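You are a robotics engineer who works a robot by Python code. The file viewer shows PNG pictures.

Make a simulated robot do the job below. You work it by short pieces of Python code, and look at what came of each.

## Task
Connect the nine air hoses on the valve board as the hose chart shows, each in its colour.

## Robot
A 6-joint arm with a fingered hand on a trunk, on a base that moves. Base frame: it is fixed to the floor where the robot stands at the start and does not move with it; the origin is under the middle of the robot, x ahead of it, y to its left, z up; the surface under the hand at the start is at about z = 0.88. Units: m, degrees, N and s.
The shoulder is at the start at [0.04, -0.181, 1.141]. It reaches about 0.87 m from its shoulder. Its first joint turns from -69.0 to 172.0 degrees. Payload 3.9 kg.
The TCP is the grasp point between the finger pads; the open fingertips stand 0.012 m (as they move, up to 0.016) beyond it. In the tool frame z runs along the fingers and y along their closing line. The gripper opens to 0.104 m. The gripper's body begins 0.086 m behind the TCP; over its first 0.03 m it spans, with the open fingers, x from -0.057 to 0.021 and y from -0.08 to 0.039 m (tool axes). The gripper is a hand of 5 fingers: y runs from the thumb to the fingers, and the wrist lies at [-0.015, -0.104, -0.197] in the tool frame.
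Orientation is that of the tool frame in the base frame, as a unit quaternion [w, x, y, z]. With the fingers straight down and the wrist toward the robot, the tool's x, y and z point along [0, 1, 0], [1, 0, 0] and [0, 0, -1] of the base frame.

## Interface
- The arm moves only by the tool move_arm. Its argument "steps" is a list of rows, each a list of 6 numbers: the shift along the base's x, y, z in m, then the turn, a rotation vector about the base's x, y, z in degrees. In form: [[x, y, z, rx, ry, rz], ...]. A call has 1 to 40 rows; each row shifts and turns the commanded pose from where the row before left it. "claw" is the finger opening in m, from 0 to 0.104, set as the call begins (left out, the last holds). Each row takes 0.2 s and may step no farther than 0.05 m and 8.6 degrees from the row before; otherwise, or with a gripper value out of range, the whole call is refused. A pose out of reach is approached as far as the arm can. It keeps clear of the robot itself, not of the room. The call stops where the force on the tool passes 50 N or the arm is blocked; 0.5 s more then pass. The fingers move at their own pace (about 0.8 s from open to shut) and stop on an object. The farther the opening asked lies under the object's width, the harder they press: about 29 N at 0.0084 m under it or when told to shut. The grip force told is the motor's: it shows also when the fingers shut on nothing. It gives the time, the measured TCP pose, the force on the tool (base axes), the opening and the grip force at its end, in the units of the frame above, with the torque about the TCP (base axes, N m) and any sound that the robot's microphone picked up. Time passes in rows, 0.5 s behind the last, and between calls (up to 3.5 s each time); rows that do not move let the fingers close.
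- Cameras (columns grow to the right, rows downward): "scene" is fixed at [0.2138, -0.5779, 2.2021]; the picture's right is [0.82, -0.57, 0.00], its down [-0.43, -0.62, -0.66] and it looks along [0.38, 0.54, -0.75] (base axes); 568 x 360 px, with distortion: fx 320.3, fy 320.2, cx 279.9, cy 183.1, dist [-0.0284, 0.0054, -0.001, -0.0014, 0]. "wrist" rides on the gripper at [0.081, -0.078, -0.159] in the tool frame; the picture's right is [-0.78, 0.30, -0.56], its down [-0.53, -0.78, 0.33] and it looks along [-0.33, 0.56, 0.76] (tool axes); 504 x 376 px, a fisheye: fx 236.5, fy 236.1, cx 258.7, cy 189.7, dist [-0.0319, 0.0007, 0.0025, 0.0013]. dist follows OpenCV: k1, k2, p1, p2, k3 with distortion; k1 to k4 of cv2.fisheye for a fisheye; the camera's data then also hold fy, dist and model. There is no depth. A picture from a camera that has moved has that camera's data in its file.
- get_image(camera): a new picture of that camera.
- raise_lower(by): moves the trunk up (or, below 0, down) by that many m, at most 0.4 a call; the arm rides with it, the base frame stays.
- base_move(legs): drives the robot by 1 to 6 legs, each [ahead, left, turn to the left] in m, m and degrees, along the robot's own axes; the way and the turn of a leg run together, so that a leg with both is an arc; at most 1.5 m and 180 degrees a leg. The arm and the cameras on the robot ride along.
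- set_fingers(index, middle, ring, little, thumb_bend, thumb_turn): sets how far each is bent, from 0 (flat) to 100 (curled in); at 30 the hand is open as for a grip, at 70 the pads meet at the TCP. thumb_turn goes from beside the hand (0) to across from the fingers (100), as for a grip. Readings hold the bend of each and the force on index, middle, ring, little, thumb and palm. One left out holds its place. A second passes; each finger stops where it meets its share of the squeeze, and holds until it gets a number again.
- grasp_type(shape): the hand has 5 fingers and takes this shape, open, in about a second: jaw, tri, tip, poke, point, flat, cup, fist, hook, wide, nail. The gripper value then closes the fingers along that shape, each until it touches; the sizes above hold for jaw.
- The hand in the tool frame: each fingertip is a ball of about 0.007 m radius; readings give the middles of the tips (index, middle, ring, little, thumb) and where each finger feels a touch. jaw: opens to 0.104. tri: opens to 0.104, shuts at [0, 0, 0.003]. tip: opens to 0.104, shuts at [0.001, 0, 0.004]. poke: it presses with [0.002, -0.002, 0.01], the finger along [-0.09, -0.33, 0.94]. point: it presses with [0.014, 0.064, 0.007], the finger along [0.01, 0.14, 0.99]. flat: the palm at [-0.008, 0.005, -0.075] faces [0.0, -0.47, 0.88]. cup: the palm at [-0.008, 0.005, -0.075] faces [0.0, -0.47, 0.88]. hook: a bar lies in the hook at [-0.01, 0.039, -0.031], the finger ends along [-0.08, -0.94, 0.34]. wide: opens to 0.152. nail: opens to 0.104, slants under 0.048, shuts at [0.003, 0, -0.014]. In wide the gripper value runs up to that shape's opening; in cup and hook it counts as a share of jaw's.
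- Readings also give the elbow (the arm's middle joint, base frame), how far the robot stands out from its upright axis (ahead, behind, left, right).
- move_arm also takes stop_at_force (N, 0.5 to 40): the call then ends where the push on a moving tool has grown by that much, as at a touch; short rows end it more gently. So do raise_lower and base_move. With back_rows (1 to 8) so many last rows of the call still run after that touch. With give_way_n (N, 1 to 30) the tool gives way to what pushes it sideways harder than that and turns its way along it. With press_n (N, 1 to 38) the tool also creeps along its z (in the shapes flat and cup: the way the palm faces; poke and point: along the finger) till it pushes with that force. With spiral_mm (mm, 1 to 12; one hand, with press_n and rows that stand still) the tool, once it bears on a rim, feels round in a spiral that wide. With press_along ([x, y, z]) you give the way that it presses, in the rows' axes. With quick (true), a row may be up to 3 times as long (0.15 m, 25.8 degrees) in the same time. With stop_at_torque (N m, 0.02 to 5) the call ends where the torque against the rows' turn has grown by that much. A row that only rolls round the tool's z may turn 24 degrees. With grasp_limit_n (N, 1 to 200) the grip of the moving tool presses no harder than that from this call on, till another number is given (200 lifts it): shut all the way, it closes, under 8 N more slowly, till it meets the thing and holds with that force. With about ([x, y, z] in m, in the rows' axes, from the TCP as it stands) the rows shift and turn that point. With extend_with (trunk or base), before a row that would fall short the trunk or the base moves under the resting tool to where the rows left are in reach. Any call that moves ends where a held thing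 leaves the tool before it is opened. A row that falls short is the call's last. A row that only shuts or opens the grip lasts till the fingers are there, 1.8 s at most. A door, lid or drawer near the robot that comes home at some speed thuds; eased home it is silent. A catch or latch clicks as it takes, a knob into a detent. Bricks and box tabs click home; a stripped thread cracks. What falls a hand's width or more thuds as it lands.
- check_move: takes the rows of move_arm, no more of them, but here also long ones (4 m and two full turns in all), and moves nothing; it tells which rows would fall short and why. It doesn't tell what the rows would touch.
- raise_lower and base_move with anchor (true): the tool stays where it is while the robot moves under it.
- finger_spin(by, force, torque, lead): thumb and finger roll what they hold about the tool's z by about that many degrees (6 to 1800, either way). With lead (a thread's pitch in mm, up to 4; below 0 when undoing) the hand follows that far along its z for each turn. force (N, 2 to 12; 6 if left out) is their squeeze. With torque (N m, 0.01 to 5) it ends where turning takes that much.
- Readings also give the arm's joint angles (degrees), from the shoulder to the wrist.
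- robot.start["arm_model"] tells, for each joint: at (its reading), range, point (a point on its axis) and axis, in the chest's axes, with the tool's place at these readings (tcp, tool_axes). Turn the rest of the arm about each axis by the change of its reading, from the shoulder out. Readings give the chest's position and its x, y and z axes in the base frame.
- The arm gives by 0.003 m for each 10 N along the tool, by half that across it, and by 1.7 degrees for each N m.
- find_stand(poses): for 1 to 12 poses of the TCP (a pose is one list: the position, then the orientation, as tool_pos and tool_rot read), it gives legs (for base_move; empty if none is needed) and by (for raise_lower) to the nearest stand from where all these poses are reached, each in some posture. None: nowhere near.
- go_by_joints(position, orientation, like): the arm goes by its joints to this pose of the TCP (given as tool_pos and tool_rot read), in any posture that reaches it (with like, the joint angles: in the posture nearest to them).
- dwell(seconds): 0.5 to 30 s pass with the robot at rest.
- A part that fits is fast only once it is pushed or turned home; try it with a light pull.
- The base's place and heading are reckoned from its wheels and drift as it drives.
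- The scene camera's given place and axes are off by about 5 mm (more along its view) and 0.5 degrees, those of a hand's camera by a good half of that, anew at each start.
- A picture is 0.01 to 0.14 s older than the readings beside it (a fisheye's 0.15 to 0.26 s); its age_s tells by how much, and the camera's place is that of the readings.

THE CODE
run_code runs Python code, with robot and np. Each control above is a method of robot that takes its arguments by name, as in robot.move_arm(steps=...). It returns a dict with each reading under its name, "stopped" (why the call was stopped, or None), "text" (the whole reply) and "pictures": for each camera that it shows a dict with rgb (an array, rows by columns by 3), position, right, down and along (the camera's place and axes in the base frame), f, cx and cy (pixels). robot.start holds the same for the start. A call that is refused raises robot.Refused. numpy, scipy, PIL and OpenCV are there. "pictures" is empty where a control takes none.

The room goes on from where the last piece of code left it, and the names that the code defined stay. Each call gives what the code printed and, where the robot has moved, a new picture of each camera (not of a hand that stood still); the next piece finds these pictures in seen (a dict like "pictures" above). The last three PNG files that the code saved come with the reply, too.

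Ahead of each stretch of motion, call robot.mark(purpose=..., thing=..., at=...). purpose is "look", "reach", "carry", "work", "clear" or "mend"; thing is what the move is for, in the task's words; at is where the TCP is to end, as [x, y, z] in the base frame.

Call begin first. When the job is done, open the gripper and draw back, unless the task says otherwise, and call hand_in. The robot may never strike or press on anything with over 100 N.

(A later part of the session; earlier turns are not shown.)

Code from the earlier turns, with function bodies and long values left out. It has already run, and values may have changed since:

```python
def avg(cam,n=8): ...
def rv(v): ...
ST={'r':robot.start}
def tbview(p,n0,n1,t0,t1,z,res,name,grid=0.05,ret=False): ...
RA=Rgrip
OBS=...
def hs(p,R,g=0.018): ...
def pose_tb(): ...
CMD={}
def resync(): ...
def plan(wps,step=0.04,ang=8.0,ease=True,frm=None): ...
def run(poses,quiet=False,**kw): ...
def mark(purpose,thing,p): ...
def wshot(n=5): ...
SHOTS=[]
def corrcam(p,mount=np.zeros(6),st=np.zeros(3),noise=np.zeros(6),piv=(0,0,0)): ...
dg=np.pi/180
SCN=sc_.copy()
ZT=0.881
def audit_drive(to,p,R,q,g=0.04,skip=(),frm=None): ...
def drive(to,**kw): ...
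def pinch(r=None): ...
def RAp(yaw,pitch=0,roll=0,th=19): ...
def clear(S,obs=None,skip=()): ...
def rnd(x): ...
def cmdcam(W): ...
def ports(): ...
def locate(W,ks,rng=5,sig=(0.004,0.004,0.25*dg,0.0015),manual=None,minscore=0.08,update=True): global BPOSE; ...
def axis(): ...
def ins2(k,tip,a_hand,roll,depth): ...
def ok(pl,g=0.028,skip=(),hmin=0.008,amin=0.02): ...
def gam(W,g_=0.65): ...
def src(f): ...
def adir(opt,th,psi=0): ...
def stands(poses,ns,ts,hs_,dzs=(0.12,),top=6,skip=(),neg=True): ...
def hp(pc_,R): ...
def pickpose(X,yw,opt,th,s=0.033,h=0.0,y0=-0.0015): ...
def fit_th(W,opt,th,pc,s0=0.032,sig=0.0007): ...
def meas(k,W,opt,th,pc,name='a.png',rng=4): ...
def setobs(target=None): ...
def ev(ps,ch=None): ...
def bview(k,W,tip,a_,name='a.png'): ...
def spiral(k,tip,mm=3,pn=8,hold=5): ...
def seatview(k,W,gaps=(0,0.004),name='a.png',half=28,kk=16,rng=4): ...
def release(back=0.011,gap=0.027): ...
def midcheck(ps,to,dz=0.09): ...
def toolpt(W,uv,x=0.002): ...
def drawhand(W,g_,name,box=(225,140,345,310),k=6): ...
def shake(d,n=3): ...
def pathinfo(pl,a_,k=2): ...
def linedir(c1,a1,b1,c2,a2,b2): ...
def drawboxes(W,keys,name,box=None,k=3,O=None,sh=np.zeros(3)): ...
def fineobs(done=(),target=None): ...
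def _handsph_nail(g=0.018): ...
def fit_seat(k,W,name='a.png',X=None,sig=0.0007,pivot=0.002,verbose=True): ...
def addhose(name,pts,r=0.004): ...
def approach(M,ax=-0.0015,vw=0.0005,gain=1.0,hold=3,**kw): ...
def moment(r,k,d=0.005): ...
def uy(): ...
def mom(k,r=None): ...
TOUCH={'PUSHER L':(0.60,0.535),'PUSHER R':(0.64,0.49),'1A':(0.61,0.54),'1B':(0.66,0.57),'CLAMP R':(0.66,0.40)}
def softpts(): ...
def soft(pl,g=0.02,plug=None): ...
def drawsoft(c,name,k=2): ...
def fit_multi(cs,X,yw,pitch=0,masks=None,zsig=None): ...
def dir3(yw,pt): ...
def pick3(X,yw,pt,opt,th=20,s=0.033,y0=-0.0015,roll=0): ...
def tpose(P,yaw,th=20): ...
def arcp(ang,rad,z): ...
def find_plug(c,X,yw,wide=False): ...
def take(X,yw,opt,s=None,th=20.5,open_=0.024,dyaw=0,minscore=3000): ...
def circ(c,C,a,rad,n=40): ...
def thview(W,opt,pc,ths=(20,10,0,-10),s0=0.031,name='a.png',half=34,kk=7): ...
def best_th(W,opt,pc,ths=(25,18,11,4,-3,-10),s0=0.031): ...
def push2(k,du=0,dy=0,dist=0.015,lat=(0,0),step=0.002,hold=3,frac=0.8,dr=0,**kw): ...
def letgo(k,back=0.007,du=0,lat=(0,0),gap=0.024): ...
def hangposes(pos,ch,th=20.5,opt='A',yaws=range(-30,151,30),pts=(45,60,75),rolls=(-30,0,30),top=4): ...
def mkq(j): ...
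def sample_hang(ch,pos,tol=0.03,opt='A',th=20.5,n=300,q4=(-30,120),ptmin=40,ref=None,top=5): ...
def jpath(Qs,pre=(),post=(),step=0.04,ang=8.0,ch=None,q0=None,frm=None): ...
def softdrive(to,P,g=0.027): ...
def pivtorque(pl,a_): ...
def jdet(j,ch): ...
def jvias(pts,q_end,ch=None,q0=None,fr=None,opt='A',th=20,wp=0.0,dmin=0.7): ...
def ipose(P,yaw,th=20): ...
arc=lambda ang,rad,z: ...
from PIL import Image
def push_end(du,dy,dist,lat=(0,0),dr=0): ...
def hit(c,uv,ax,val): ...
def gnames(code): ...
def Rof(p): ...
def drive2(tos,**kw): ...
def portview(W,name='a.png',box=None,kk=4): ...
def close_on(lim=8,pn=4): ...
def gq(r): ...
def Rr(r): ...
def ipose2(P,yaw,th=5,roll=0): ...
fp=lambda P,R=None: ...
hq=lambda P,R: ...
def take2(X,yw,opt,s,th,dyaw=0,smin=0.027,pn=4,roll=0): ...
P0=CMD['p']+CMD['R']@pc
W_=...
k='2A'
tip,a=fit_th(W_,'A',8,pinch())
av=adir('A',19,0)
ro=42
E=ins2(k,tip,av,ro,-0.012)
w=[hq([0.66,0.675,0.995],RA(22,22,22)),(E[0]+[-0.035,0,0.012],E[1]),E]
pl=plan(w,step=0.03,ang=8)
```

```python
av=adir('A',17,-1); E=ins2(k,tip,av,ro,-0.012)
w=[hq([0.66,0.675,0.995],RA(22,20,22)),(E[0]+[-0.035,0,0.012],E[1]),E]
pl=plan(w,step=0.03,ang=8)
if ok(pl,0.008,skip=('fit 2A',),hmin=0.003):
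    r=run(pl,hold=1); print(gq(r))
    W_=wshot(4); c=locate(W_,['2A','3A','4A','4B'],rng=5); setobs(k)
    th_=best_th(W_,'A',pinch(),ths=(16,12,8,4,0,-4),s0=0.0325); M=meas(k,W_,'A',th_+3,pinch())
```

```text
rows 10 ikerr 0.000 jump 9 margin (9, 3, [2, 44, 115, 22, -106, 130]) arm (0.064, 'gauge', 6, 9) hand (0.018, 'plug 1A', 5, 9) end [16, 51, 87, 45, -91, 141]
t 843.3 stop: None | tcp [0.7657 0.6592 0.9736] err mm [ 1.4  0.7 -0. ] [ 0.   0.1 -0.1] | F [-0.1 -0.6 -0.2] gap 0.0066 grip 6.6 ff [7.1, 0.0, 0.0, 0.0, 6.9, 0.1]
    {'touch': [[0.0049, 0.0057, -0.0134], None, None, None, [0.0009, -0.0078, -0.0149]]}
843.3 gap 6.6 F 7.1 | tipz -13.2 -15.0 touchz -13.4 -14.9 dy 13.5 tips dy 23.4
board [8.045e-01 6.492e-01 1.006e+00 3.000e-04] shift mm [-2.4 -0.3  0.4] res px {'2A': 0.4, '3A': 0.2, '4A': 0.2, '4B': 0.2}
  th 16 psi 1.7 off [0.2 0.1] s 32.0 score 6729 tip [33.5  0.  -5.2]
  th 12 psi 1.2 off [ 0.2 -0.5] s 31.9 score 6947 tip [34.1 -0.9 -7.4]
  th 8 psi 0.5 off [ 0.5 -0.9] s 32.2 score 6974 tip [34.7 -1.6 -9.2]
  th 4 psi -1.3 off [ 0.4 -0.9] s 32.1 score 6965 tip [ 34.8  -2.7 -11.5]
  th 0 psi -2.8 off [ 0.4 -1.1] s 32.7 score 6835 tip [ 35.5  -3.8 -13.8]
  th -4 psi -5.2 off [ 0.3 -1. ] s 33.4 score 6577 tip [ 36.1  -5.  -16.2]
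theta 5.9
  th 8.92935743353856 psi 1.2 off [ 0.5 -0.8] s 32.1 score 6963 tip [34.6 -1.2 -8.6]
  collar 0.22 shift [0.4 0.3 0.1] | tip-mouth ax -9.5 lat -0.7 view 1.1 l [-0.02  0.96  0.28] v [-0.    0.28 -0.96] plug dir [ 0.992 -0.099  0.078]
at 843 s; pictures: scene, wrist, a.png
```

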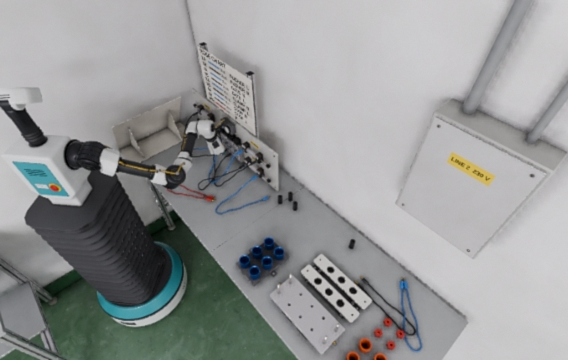

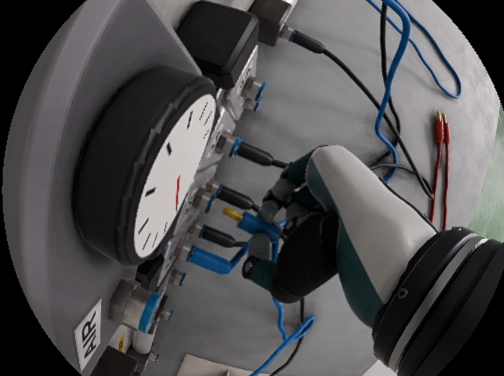

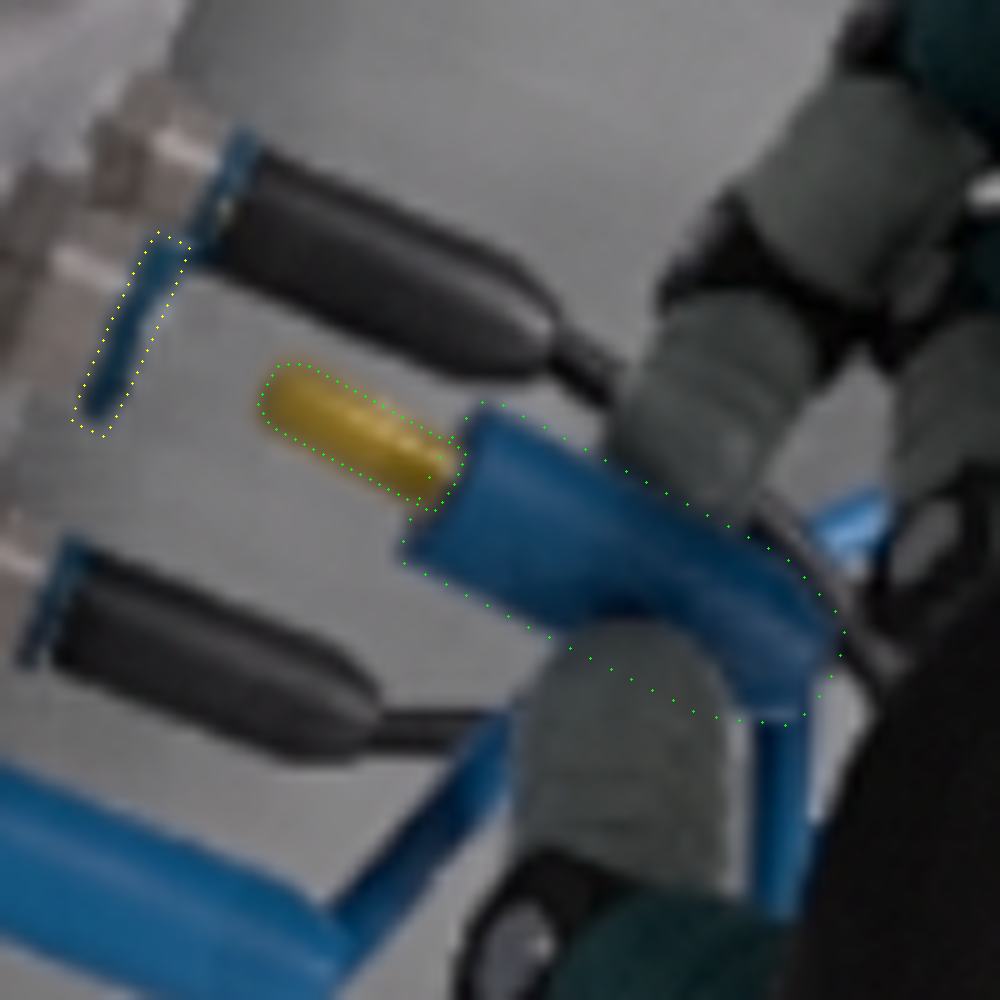

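```python
def appr_pose(M,ax,gain,vw=0.0005):
    e=M['e']; A_=axis(); d=A_*(ax-e@A_)+M['v']*(vw-e@M['v'])-M['l']*(e@M['l'])
    a_=CMD['R']@M['a']; R=rv(np.degrees(np.cross(a_,A_))*gain)@CMD['R']
    return CMD['p']+CMD['R']@M['tip']+d-R@M['tip'],R
for g_ in (0,0.4,0.7,1): print(g_,[rnd(clear(hs(*appr_pose(M,d,g_),0.008),skip=('fit 2A',))) for d in (0,0.005,0.009)])
```

```text
0 [(0.014, 'reg', 20), (0.013, 'reg', 20), (0.012, 'reg', 20)]
0.4 [(0.012, 'reg', 20), (0.012, 'reg', 20), (0.012, 'reg', 20)]
0.7 [(0.011, 'reg', 20), (0.011, 'reg', 20), (0.011, 'board', 20)]
1 [(0.011, 'reg', 20), (0.009, 'board', 20), (0.005, 'board', 20)]
at 843 s; pictures: none, as the robot has not moved
```

```python
mark('work','push blue hose plug into 2A',appr_pose(M,0.015,0.85)[0])
r=approach(M,ax=-0.001,gain=0.85,hold=1,grasp_limit_n=24,claw=0)
r=spiral(k,M['tip'],mm=3); mom(k)
W_=wshot(4); M2=meas(k,W_,'A',10,pinch())
print(rnd(clear(hs(CMD['p'],CMD['R'],0.008),skip=('fit 2A',))),rnd(clear(hs(*push_end(9,9,0.015,(-0.0015,-0.003)),0.008),skip=('fit 2A',))))
```

```text
t 844.3 stop: None | tcp [0.7711 0.6564 0.9757] err mm [-0.3  0.3 -0.8] [0.4 0.3 0. ] | F [ 0.   0.1 -0.8] gap 0.0064 grip 10.4 ff [9.7, 0.0, 0.0, 0.1, 9.6, 0.0]
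    {'touch': [[0.0038, 0.0045, -0.0141], None, None, None, [0.0009, -0.0088, -0.0148]]}
t 854.2 stop: stopped in row 5: it sank and bears again, or is held from two sides; the commanded pose is now the measured o | tcp [0.7826 0.6532 0.9769] err mm [11.3 -3.   0.6] [ 0.2 -1.1 -1.1] | F [-4.6  0.5  0.5] gap 0.0061 grip 24.3 ff [21.5, 0.1, 0.0, 0.0, 22.6, 0.1]
    {'mean force': [-4.71, -0.84, -0.2], 'touch': [[0.0034, 0.0058, -0.0143], None, None, None, [0.0022, -0.0076, -0.0148]], 'the tool went since the first touch': [0.0086, -0.0008, -0.0004]}
depth [-0.6  0.5 -0.7] -> [10.2 -3.4  0.5] [0.0038, 0.0091, -0.0134] [0.0023, -0.0134, -0.0152]
  M u -0.012 y -0.025 | F ax -4.8 u 0.0 y 0.3 idx [0.0038, 0.0091, -0.0134] thb [0.0023, -0.0134, -0.0152]
  th 10 psi 1.6 off [ 0.1 -0. ] s 35.4 score 883 tip [37.6  0.1 -8.4]
collar not seen
  collar 0.00 shift [0. 0. 0.] | tip-mouth ax 13.3 lat -4.4 view -1.3 l [-0.02  0.95  0.3 ] v [-0.01  0.3  -0.95] plug dir [ 1.    -0.013  0.01 ]
(0.011, 'board', 20) (0.01, 'fit 3A', 2)
at 854 s; pictures: scene, wrist, a.png
```

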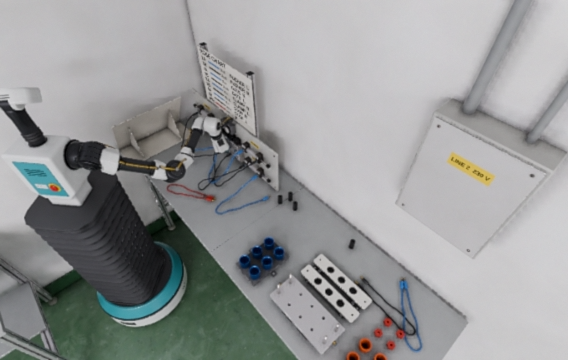

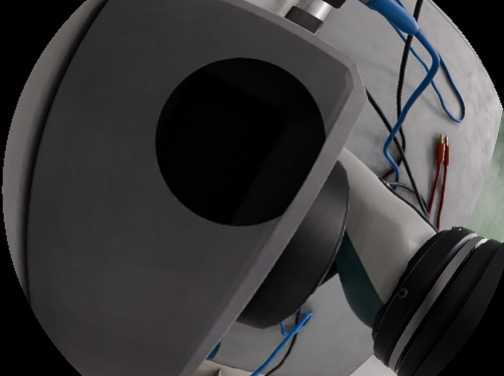

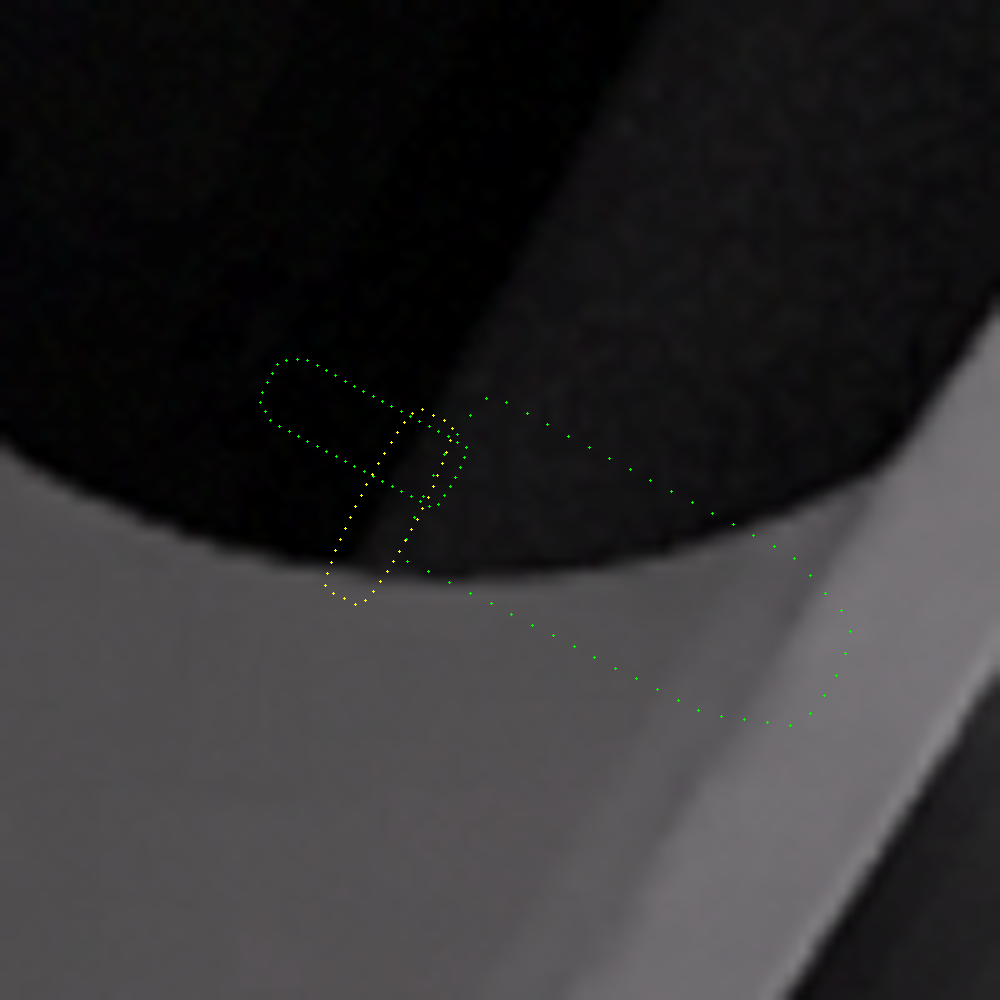

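```python
r=push2(k,3,11,0.002,lat=(-0.0005,-0.001),hold=2,claw=0,grasp_limit_n=24)
W_=wshot(4); M2=meas(k,W_,'A',20,pinch())
```

```text
t 855.4 stop: None | tcp [0.7859 0.6551 0.9755] err mm [-1.4  1.7 -2.6] [0. 0. 0.] | F [-6.6  1.3 -0.5] gap 0.006 grip 23.8 ff [21.3, 0.0, 0.1, 0.0, 22.5, 0.1]
    {'mean force': [-6.86, 1.0, -0.3], 'touch': [[0.0029, 0.0055, -0.0142], None, None, None, [0.0012, -0.008, -0.0148]]}
  M u -0.041 y 0.100 | F ax -6.7 u 1.5 y -1.1 idx [0.0038, 0.0091, -0.0134] thb [0.0009, -0.0126, -0.015]
  th 20 psi -6.7 off [0.  0.1] s 31.8 score 4569 tip [31.8 -4.8 -3.7]
  collar 0.16 shift [ 2.4 -2.  -0.6] | tip-mouth ax 8.6 lat 1.3 view -3.7 l [-0.02  0.95  0.31] v [-0.01  0.31 -0.95] plug dir [0.996 0.043 0.084]
at 855 s; pictures: scene, wrist, a.png
```

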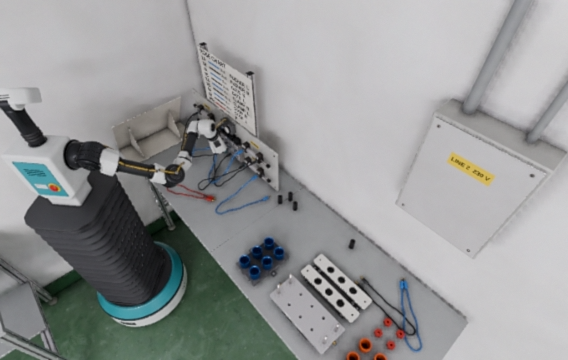

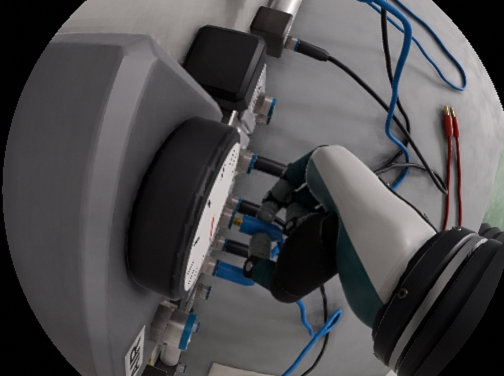

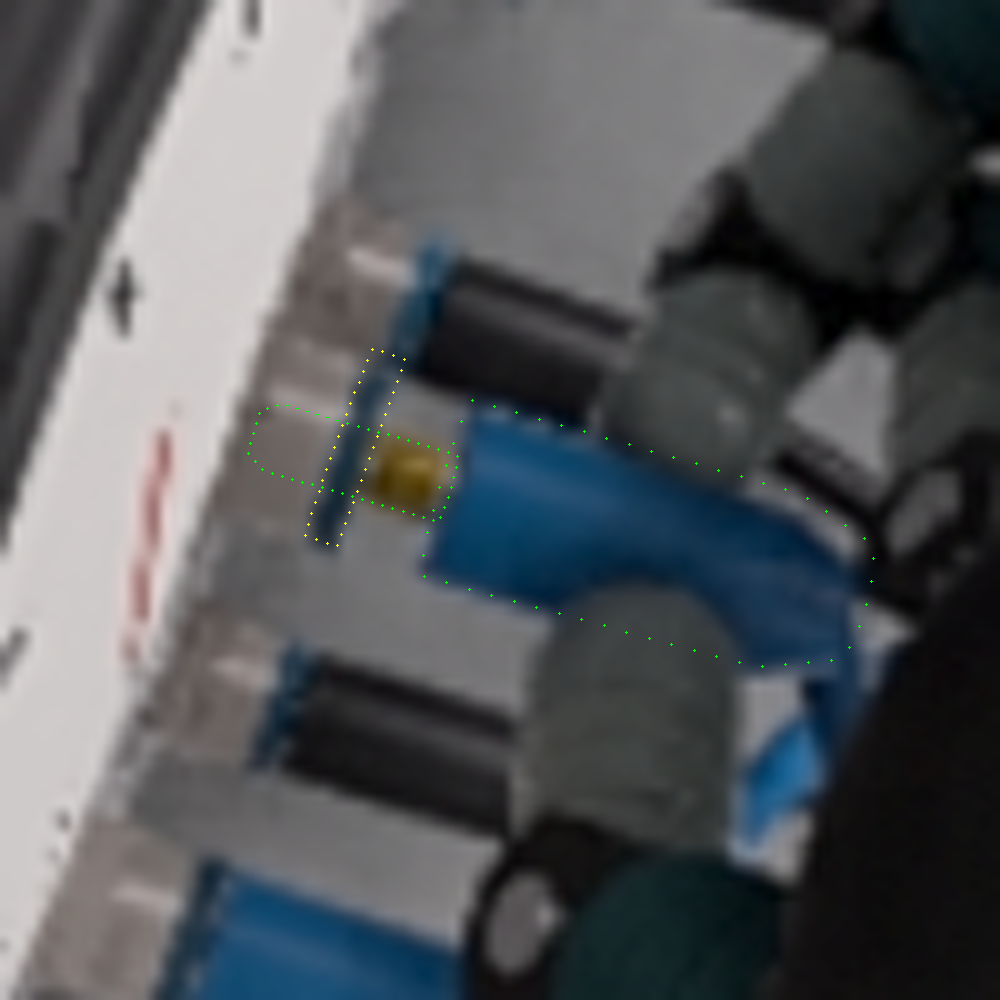

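```python
print(rnd(clear(hs(*push_end(7,3,0.012),0.008),skip=('fit 2A',))))
r=push2(k,7,3,0.0145,lat=(-0.0003,-0.0025),claw=0,grasp_limit_n=28)
W_=wshot(4); W_['meas']=pose_tb(); seatview(k,W_,gaps=(0,))
```

```text
(0.013, 'valves', 5)
t 857.8 stop: None | tcp [0.7975 0.6548 0.9771] err mm [-4.9  0.1 -2.8] [0. 0. 0.] | F [-20.3   0.8  -1.4] gap 0.006 grip 28.6 ff [26.6, 0.0, 0.0, 0.0, 27.3, 0.0]
    {'mean force': [-21.14, -2.44, -1.03], 'touch': [[0.0032, 0.0052, -0.0144], None, None, None, [-0.0012, -0.0066, -0.0156]], 'heard': 'snap'}
  M u -0.048 y 0.009 | F ax -21.3 u 0.9 y 0.5 idx [0.0038, 0.0091, -0.0134] thb [-0.0029, -0.0116, -0.0162]
at 858 s; pictures: scene, wrist, a.png
```

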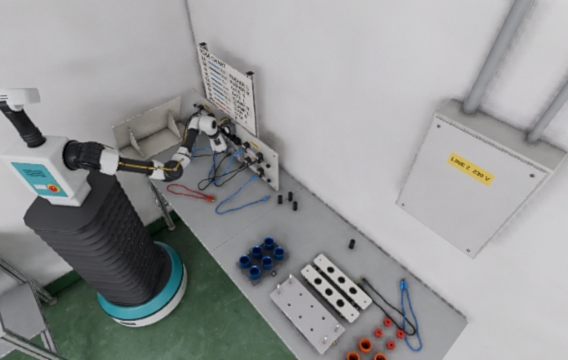

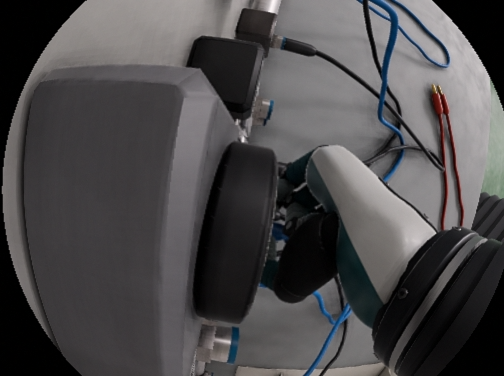

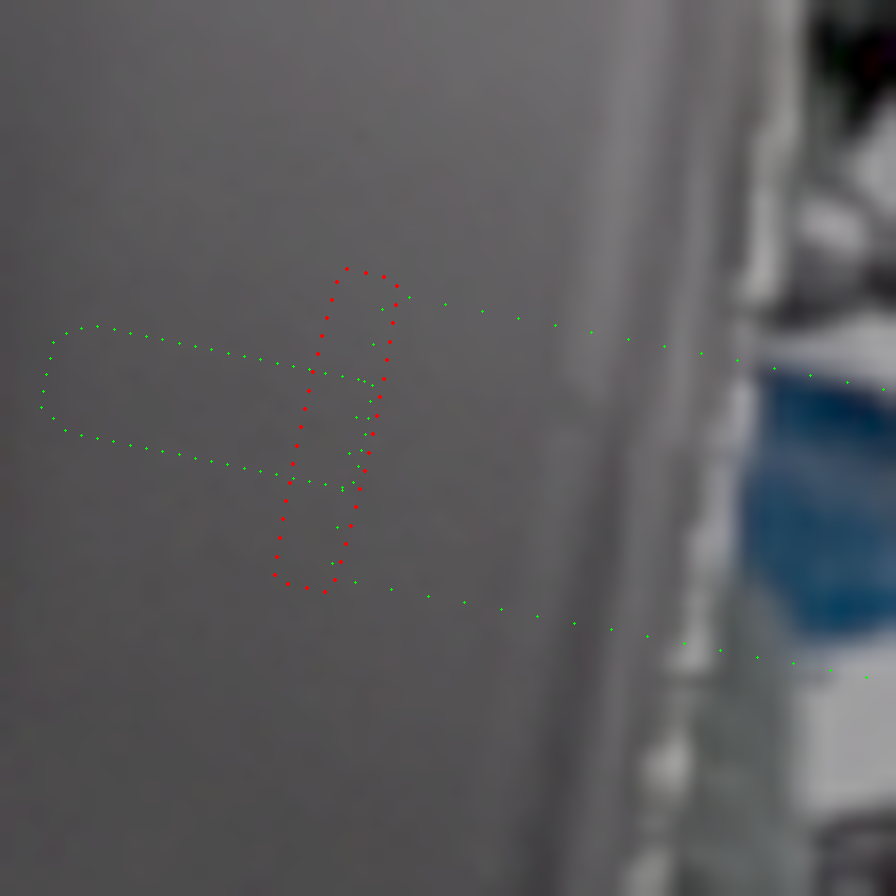

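```python
r=letgo(k,0.008,5,lat=(0.0005,0.003),gap=0.023); resync()
p0,R0=CMD['p'].copy(),CMD['R']
w=[(p0-R0[:,2]*0.015+[-0.008,0,0],R0),(p0-R0[:,2]*0.03+[-0.04,0,0.005],R0)]
pl=plan(w,step=0.02)
if ok(pl,0.024,skip=('plug 2A','hose 2A','fit 2A'),hmin=0.002):
    r=run(pl)
    W_=wshot(4); seatview(k,W_,gaps=(0,),half=45,kk=10)
```

```text
t 861.6 stop: None | tcp [0.7951 0.6557 0.9758] err mm [ 0.5  2.6 -2. ] [0. 0. 0.] | F [-0.9 -0.5  1.2] gap 0.0236 grip 0.0 ff [0.0, 1.6, 0.0, 0.1, 0.1, 0.0]
    {'mean force': [-0.58, -0.23, 0.32], 'touch': [None, [-0.0101, 0.0015, -0.0244], None, None, None]}
rows 5 ikerr 0.000 jump 6 margin (8, 4, [-1, 66, 102, 53, -82, 164]) arm (0.062, 'gauge', 6, 0) hand (0.018, 'plug 3B', 1, 0) end [-1, 66, 102, 53, -82, 164]
t 863.6 stop: None | tcp [0.7437 0.6351 1.0008] err mm [ 1.3 -2.7 -0.5] [ 0.  -0.   0.4] | F [-0.  -0.3 -0.2] gap 0.0235 grip 0.0 ff [0.0, 0.0, 0.0, 0.0, 0.1, 0.0]
at 864 s; pictures: scene, wrist, a.png
```

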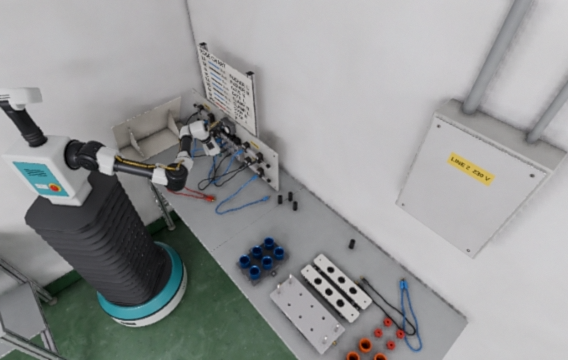

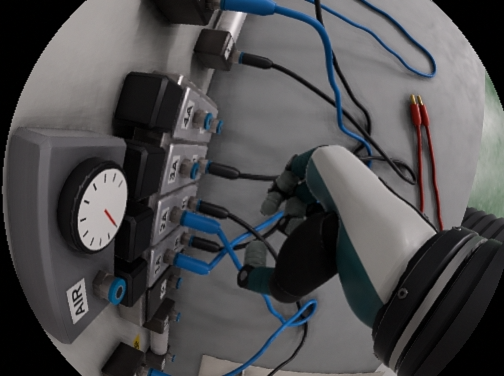

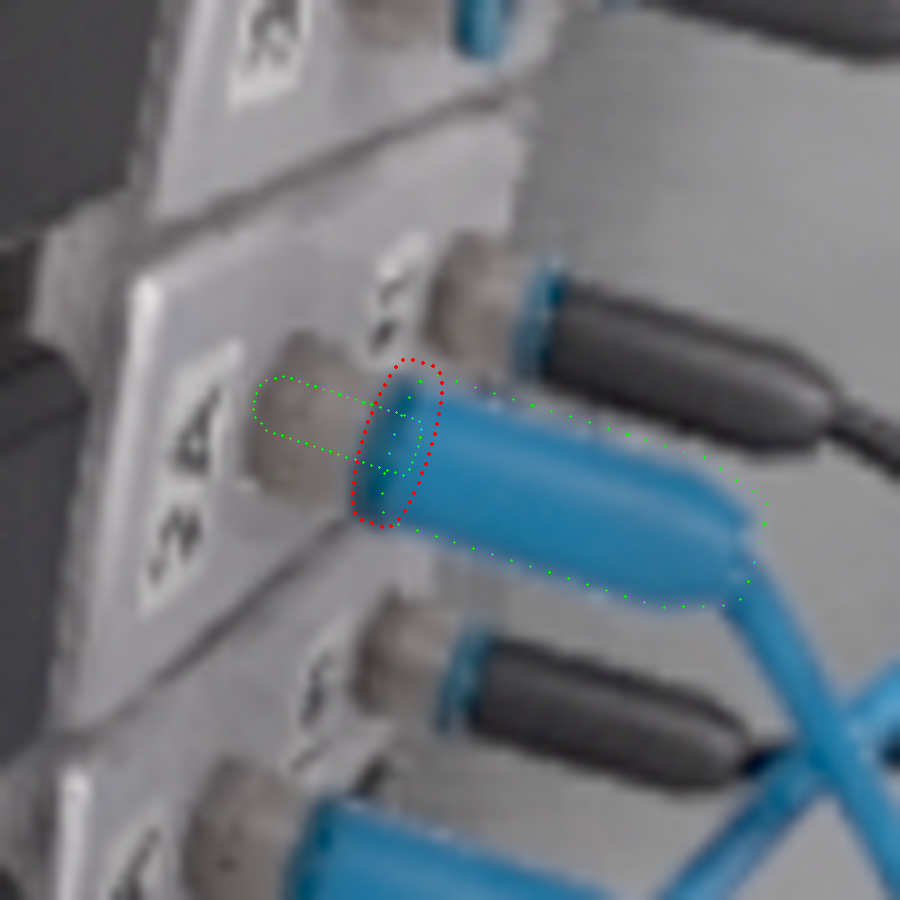

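```python
TOUCH['2A']=[0.63,0.79,0.91]; TOUCH['GATE R']=[0.62,0.83,0.91]
OBS['bars']=(np.array([0.70,-0.322,0.896]),np.array([0.073,0.152,0.019]),np.eye(3))
XK=np.array([0.845,-0.39,ZT+0.007])
for hy,ro_ in ((90,25),(120,20),(150,12),(180,8)):
    R_=RA(hy,0,ro_); H=hs(*fp([0.791,-0.39,0.889],R_),0.075); H=np.r_[H[2:4],H[6:]]
    th_=fp([0.791,-0.39,0.889],R_)[0]+R_@np.array([0,-0.046,0.003]); print(hy,ro_,rnd(clear(H,skip=('table',))),th_.round(3))
seq=[fp([0.791,-0.39,0.889],RA(150,0,12)),pickpose(XK,89,'A',21,s=0.033),hp([0.80,-0.15,0.98],RAp(95,10,0,21))]
res=stands(seq,(0.02,0.08),(-0.55,-0.4,-0.25,-0.1),(30,45,60),dzs=(0.17,),top=8,skip=('table',))
```

```text
90 25 (0.014, 'bars', 4) [ 0.709 -0.39   0.927]
120 20 (0.014, 'bars', 7) [ 0.718 -0.432  0.92 ]
150 12 (0.012, 'bars', 7) [ 0.747 -0.466  0.908]
180 8 (0.01, 'bars', 0) [ 0.791 -0.479  0.902]
(41, [49, 41, 43], (0.08, -0.25, 45, 0.17))
(30, [37, 38, 30], (0.08, -0.4, 45, 0.17))
(27, [39, 27, 33], (0.02, -0.4, 60, 0.17))
(20, [30, 20, 27], (0.08, -0.25, 30, 0.17))
(9, [42, 37, 9], (0.08, -0.55, 60, 0.17))
(0, [27, 11, 0], (0.08, -0.4, 30, 0.17))
(-3, [-3, 52, 44], (0.08, -0.4, 60, 0.17))
(-99, [31, 11, -99], (0.08, -0.55, 45, 0.17))
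at 864 s; pictures: none, as the robot has not moved
```

```python
SR2=(0.075,-0.27,45)
jT=[4,52,120,18,-88,90]
pl=jpath([jT],pre=[(CMD['p']+[-0.02,0,0.02],CMD['R'])])
good=ok(pl,0.024,skip=('plug 2A','hose 2A','fit 2A'),hmin=0.008); soft(pl,0.024); pathinfo(pl,np.array([0,0,1.]),3)
audit_drive(SR2,*pl[-1],ST['qend'],g=0.024); softdrive(SR2,pl[-1])
```

```text
rows 13 ikerr 0.002 jump 15 margin (-4, 0, [-15, 84, 108, 64, -68, 176]) arm (0.126, 'gauge', 6, 0) hand (0.05, 'hose 1A', 0, 5) end [-27, 98, 122, 30, -61, 134]
NOT OK ['would fall short: row 1 (row 1: joint 6 at its end (1 is at the shoulder); short by 0.008 m and 0.0 degrees; another posture of the arm reaches the last pose; with extend_with the robot looks for a place from which the rows are in reach)']
soft {}
[0.724 0.629 1.029] yaw 55 pitch -43 | [0.715 0.656 1.036] yaw 66 pitch -46 | [0.707 0.681 1.047] yaw 74 pitch -51 | [0.699 0.703 1.066] yaw 74 pitch -59 | [0.69  0.718 1.088] yaw 62 pitch -67 | [0.69  0.718 1.088] yaw 62 pitch -67 | 
drive [-0.677 -0.735  1.1  ] arm (0.19692600994902454, 'plate', 7, np.float64(0.86)) hand (0.04051596896577989, 'hose PUSHER L', 1, np.float64(0.21)) max n 0.075
soft {}
at 864 s; pictures: scene, wrist
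```

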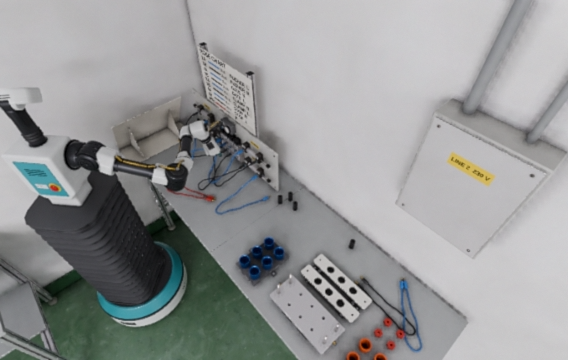

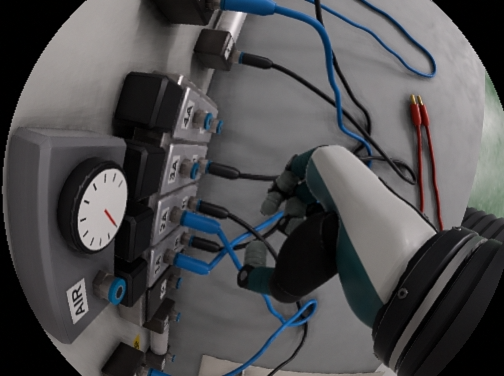

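```python
jT=[8,48,117,16,-90,90]
pl=jpath([jT])
good=ok(pl,0.024,skip=('plug 2A','hose 2A','fit 2A'),hmin=0.008); soft(pl,0.024); pathinfo(pl,np.array([0,0,1.]),3)
audit_drive(SR2,*pl[-1],ST['qend'],g=0.024); softdrive(SR2,pl[-1])
if good:
    mark('reach','black hose for 4B and STOP L',XK)
    r=run(pl)
    W_=wshot(4); Image.fromarray(np.clip(W_['rgb'],0,255).astype(np.uint8)).resize((1008,752),Image.LANCZOS).save('b.png')
    if not r['stopped']: r=drive(SR2)
```

```text
rows 12 ikerr 0.000 jump 7 margin (11, 0, [0, 65, 103, 52, -83, 161]) arm (0.111, 'gauge', 6, 0) hand (0.038, 'hose 1A', 0, 4) end [8, 48, 117, 16, -90, 90]
soft {}
[0.739 0.635 1.015] yaw 57 pitch -44 | [0.731 0.666 1.03 ] yaw 66 pitch -47 | [0.72  0.693 1.049] yaw 72 pitch -53 | [0.708 0.714 1.075] yaw 69 pitch -61 | [0.701 0.721 1.089] yaw 63 pitch -65 | 
drive [-0.677 -0.735  1.1  ] arm (0.07385258484870894, 'plate', 2, np.float64(0.93)) hand (0.03598798095734619, 'hose PUSHER R', 0, np.float64(0.36)) max n 0.075
soft {}
t 867.3 stop: None | tcp [0.7056 0.722  1.0749] err mm [ 1.3 -1.2  0. ] [-0.1 -0.1  0.1] | F [0.5 0.2 0.1] gap 0.0235 grip 0.2 ff [0.0, 0.0, 0.1, 0.0, 0.0, 0.1]
t 875.6 stop: None | tcp [ 0.7358 -0.2541  1.0751] err mm None None | F [ 1.   0.6 -0.9] gap 0.0235 grip 0.0 ff [0.0, 0.1, 0.0, 0.0, 0.0, 0.0]
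base [ 0.0703 -0.2505 44.    ]
at 876 s; pictures: scene, wrist, b.png
```

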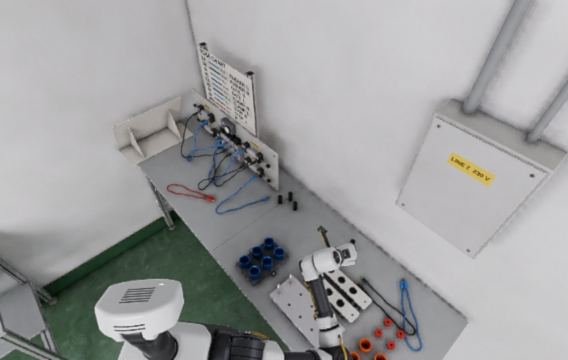

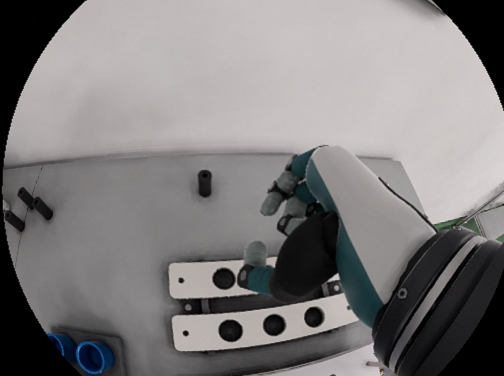

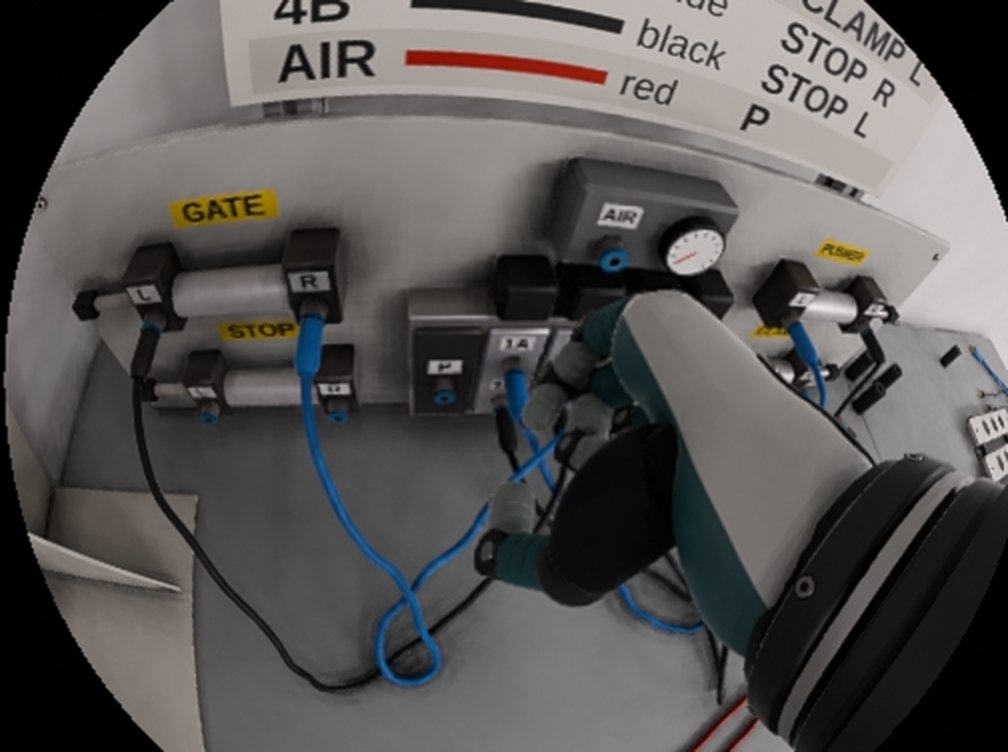

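```python
R_=RA(105,0,27)
Hv=fp([0.793,-0.395,0.93],R_); ev([Hv,fp([0.791,-0.39,0.889],R_),fp([0.83,-0.39,0.889],R_)])
pl=plan([(Hv[0]+[0,0.01,0.05],R_),Hv],step=0.035)
if ok(pl,0.075,hmin=0.008):
    r=run(pl,claw=0.075,hold=1)
    W_=wshot(4); c_=cmdcam(W_); X,yw,sc=find_plug(c_,np.array([0.809,-0.39,ZT+0.007]),89,wide=True); Xl,ywl,sc=find_plug(c_,np.array([0.773,-0.39,ZT+0.007]),89,wide=True)
    tbview(gam(c_,0.7),0.70,0.98,-0.72,-0.2,ZT+0.006,0.0004,'b.png',grid=0.02)
```

```text
25 ([18, 55, 76, 49, -90, 17], (0.114, 'plate', 2)) (0.037, 'bars', 1)
28 ([18, 51, 72, 45, -86, 15], (0.093, 'plate', 2)) (-0.004, 'bars', 0)
30 ([34, 45, 52, 36, -84, 3], (0.105, 'plate', 2)) (0.014, 'bars', 4)
rows 10 ikerr 0.024 jump 23 margin (19, 7, [21, 58, 80, 52, -96, 20]) arm (0.097, 'cab', 6, 7) hand (0.034, 'bars', 0, 9) end [18, 55, 76, 49, -90, 17]
NOT OK ["would fall short: row 2, 3, 4, 5 (row 2: the arm can't take that pose from this posture; short by 0.011 m and 3.0 degrees; another posture of the arm reaches the last pose; with extend_with the robot looks for a place from which the rows are in reach)"]
at 876 s; pictures: scene, wrist
```

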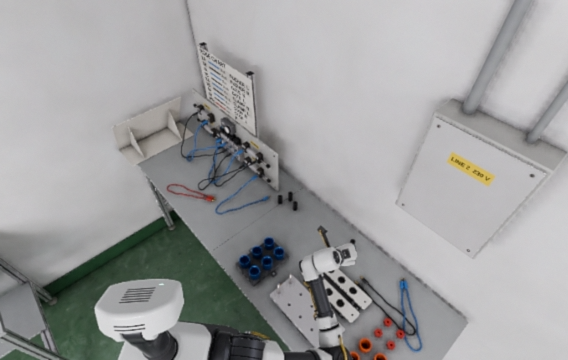

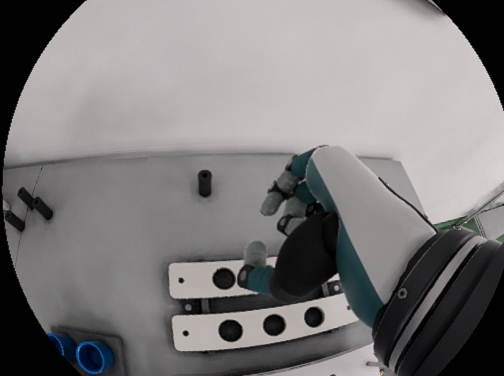

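```python
pl=jpath([(Hv[0]+[0,0.005,0.03],R_)],post=[Hv],step=0.035)
if ok(pl,0.075,hmin=0.008):
    r=run(pl,claw=0.075,hold=1)
    W_=wshot(4); c_=cmdcam(W_); X,yw,sc=find_plug(c_,np.array([0.809,-0.39,ZT+0.007]),89,wide=True); Xl,ywl,sc=find_plug(c_,np.array([0.773,-0.39,ZT+0.007]),89,wide=True)
    tbview(gam(c_,0.7),0.70,0.98,-0.72,-0.2,ZT+0.006,0.0004,'b.png',grid=0.02)
```

```text
rows 10 ikerr 0.000 jump 9 margin (22, 6, [17, 55, 86, 44, -93, 33]) arm (0.08, 'plate', 2, 0) hand (0.034, 'bars', 0, 9) end [18, 55, 76, 49, -90, 17]
t 878.8 stop: None | tcp [ 0.7567 -0.4041  0.952 ] err mm [ 0.3  0.5 -0.9] [ 0.2 -0.1 -0.1] | F [0.  0.2 0.3] gap 0.0726 grip 0.2 ff [0.0, 0.0, 0.0, 0.0, 0.0, 0.1]
plug [ 0.8131 -0.3691  0.888 ] yaw 88.0 score 4306
plug [ 0.7722 -0.4056  0.888 ] yaw 88.3 score 2373
at 879 s; pictures: scene, wrist, b.png
```

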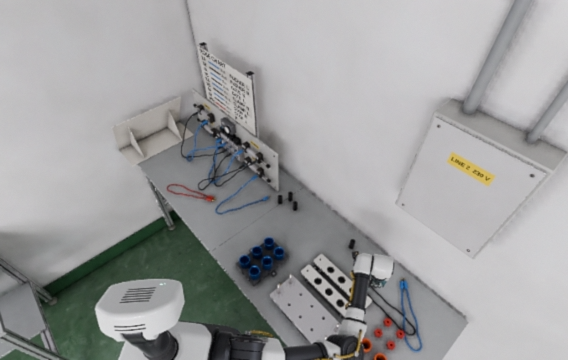

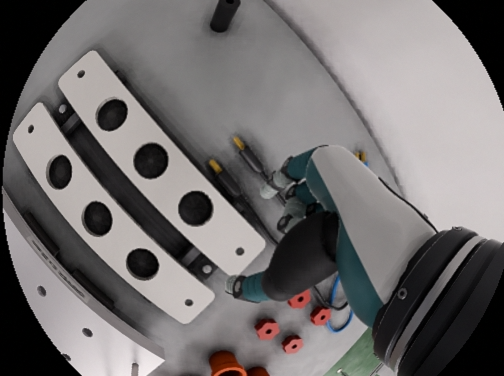

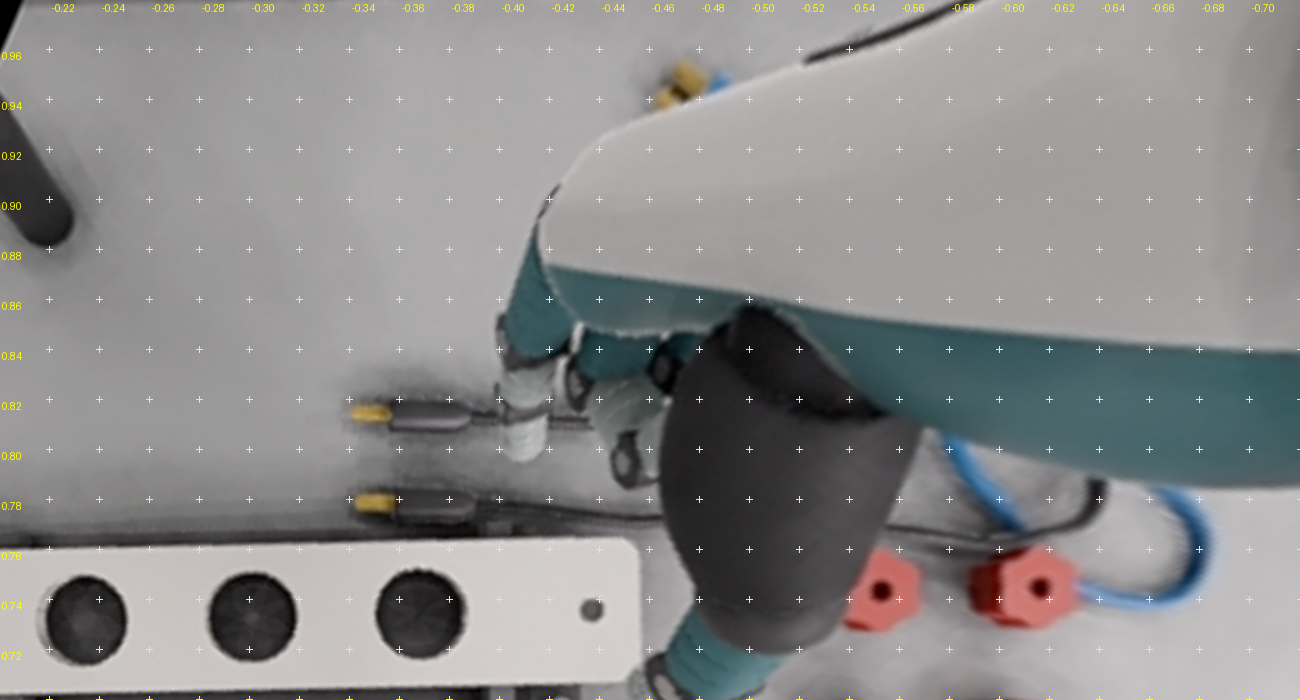

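```python
W_=wshot(8); c_=cmdcam(W_)
Image.fromarray(np.clip(gam(W_,0.7)['rgb'],0,255).astype(np.uint8)).crop((295,265,365,335)).resize((840,840),Image.BICUBIC).save('a.png')
S=avg('scene',16); sc_=corrcam(S,SCN)
Image.fromarray(np.clip(S['rgb'],0,255).astype(np.uint8)).crop((380,295,435,358)).resize((825,945),Image.BICUBIC).save('b.png')
for s_ in SHOTS:
    if 722<s_['r']['time_s']<724: Image.fromarray(np.clip(gam(s_,0.7)['rgb'],0,255).astype(np.uint8)).crop((180,296,300,376)).resize((960,640),Image.BICUBIC).save('c.png')
```

```text
at 879 s; pictures: a.png, b.png, c.png
```

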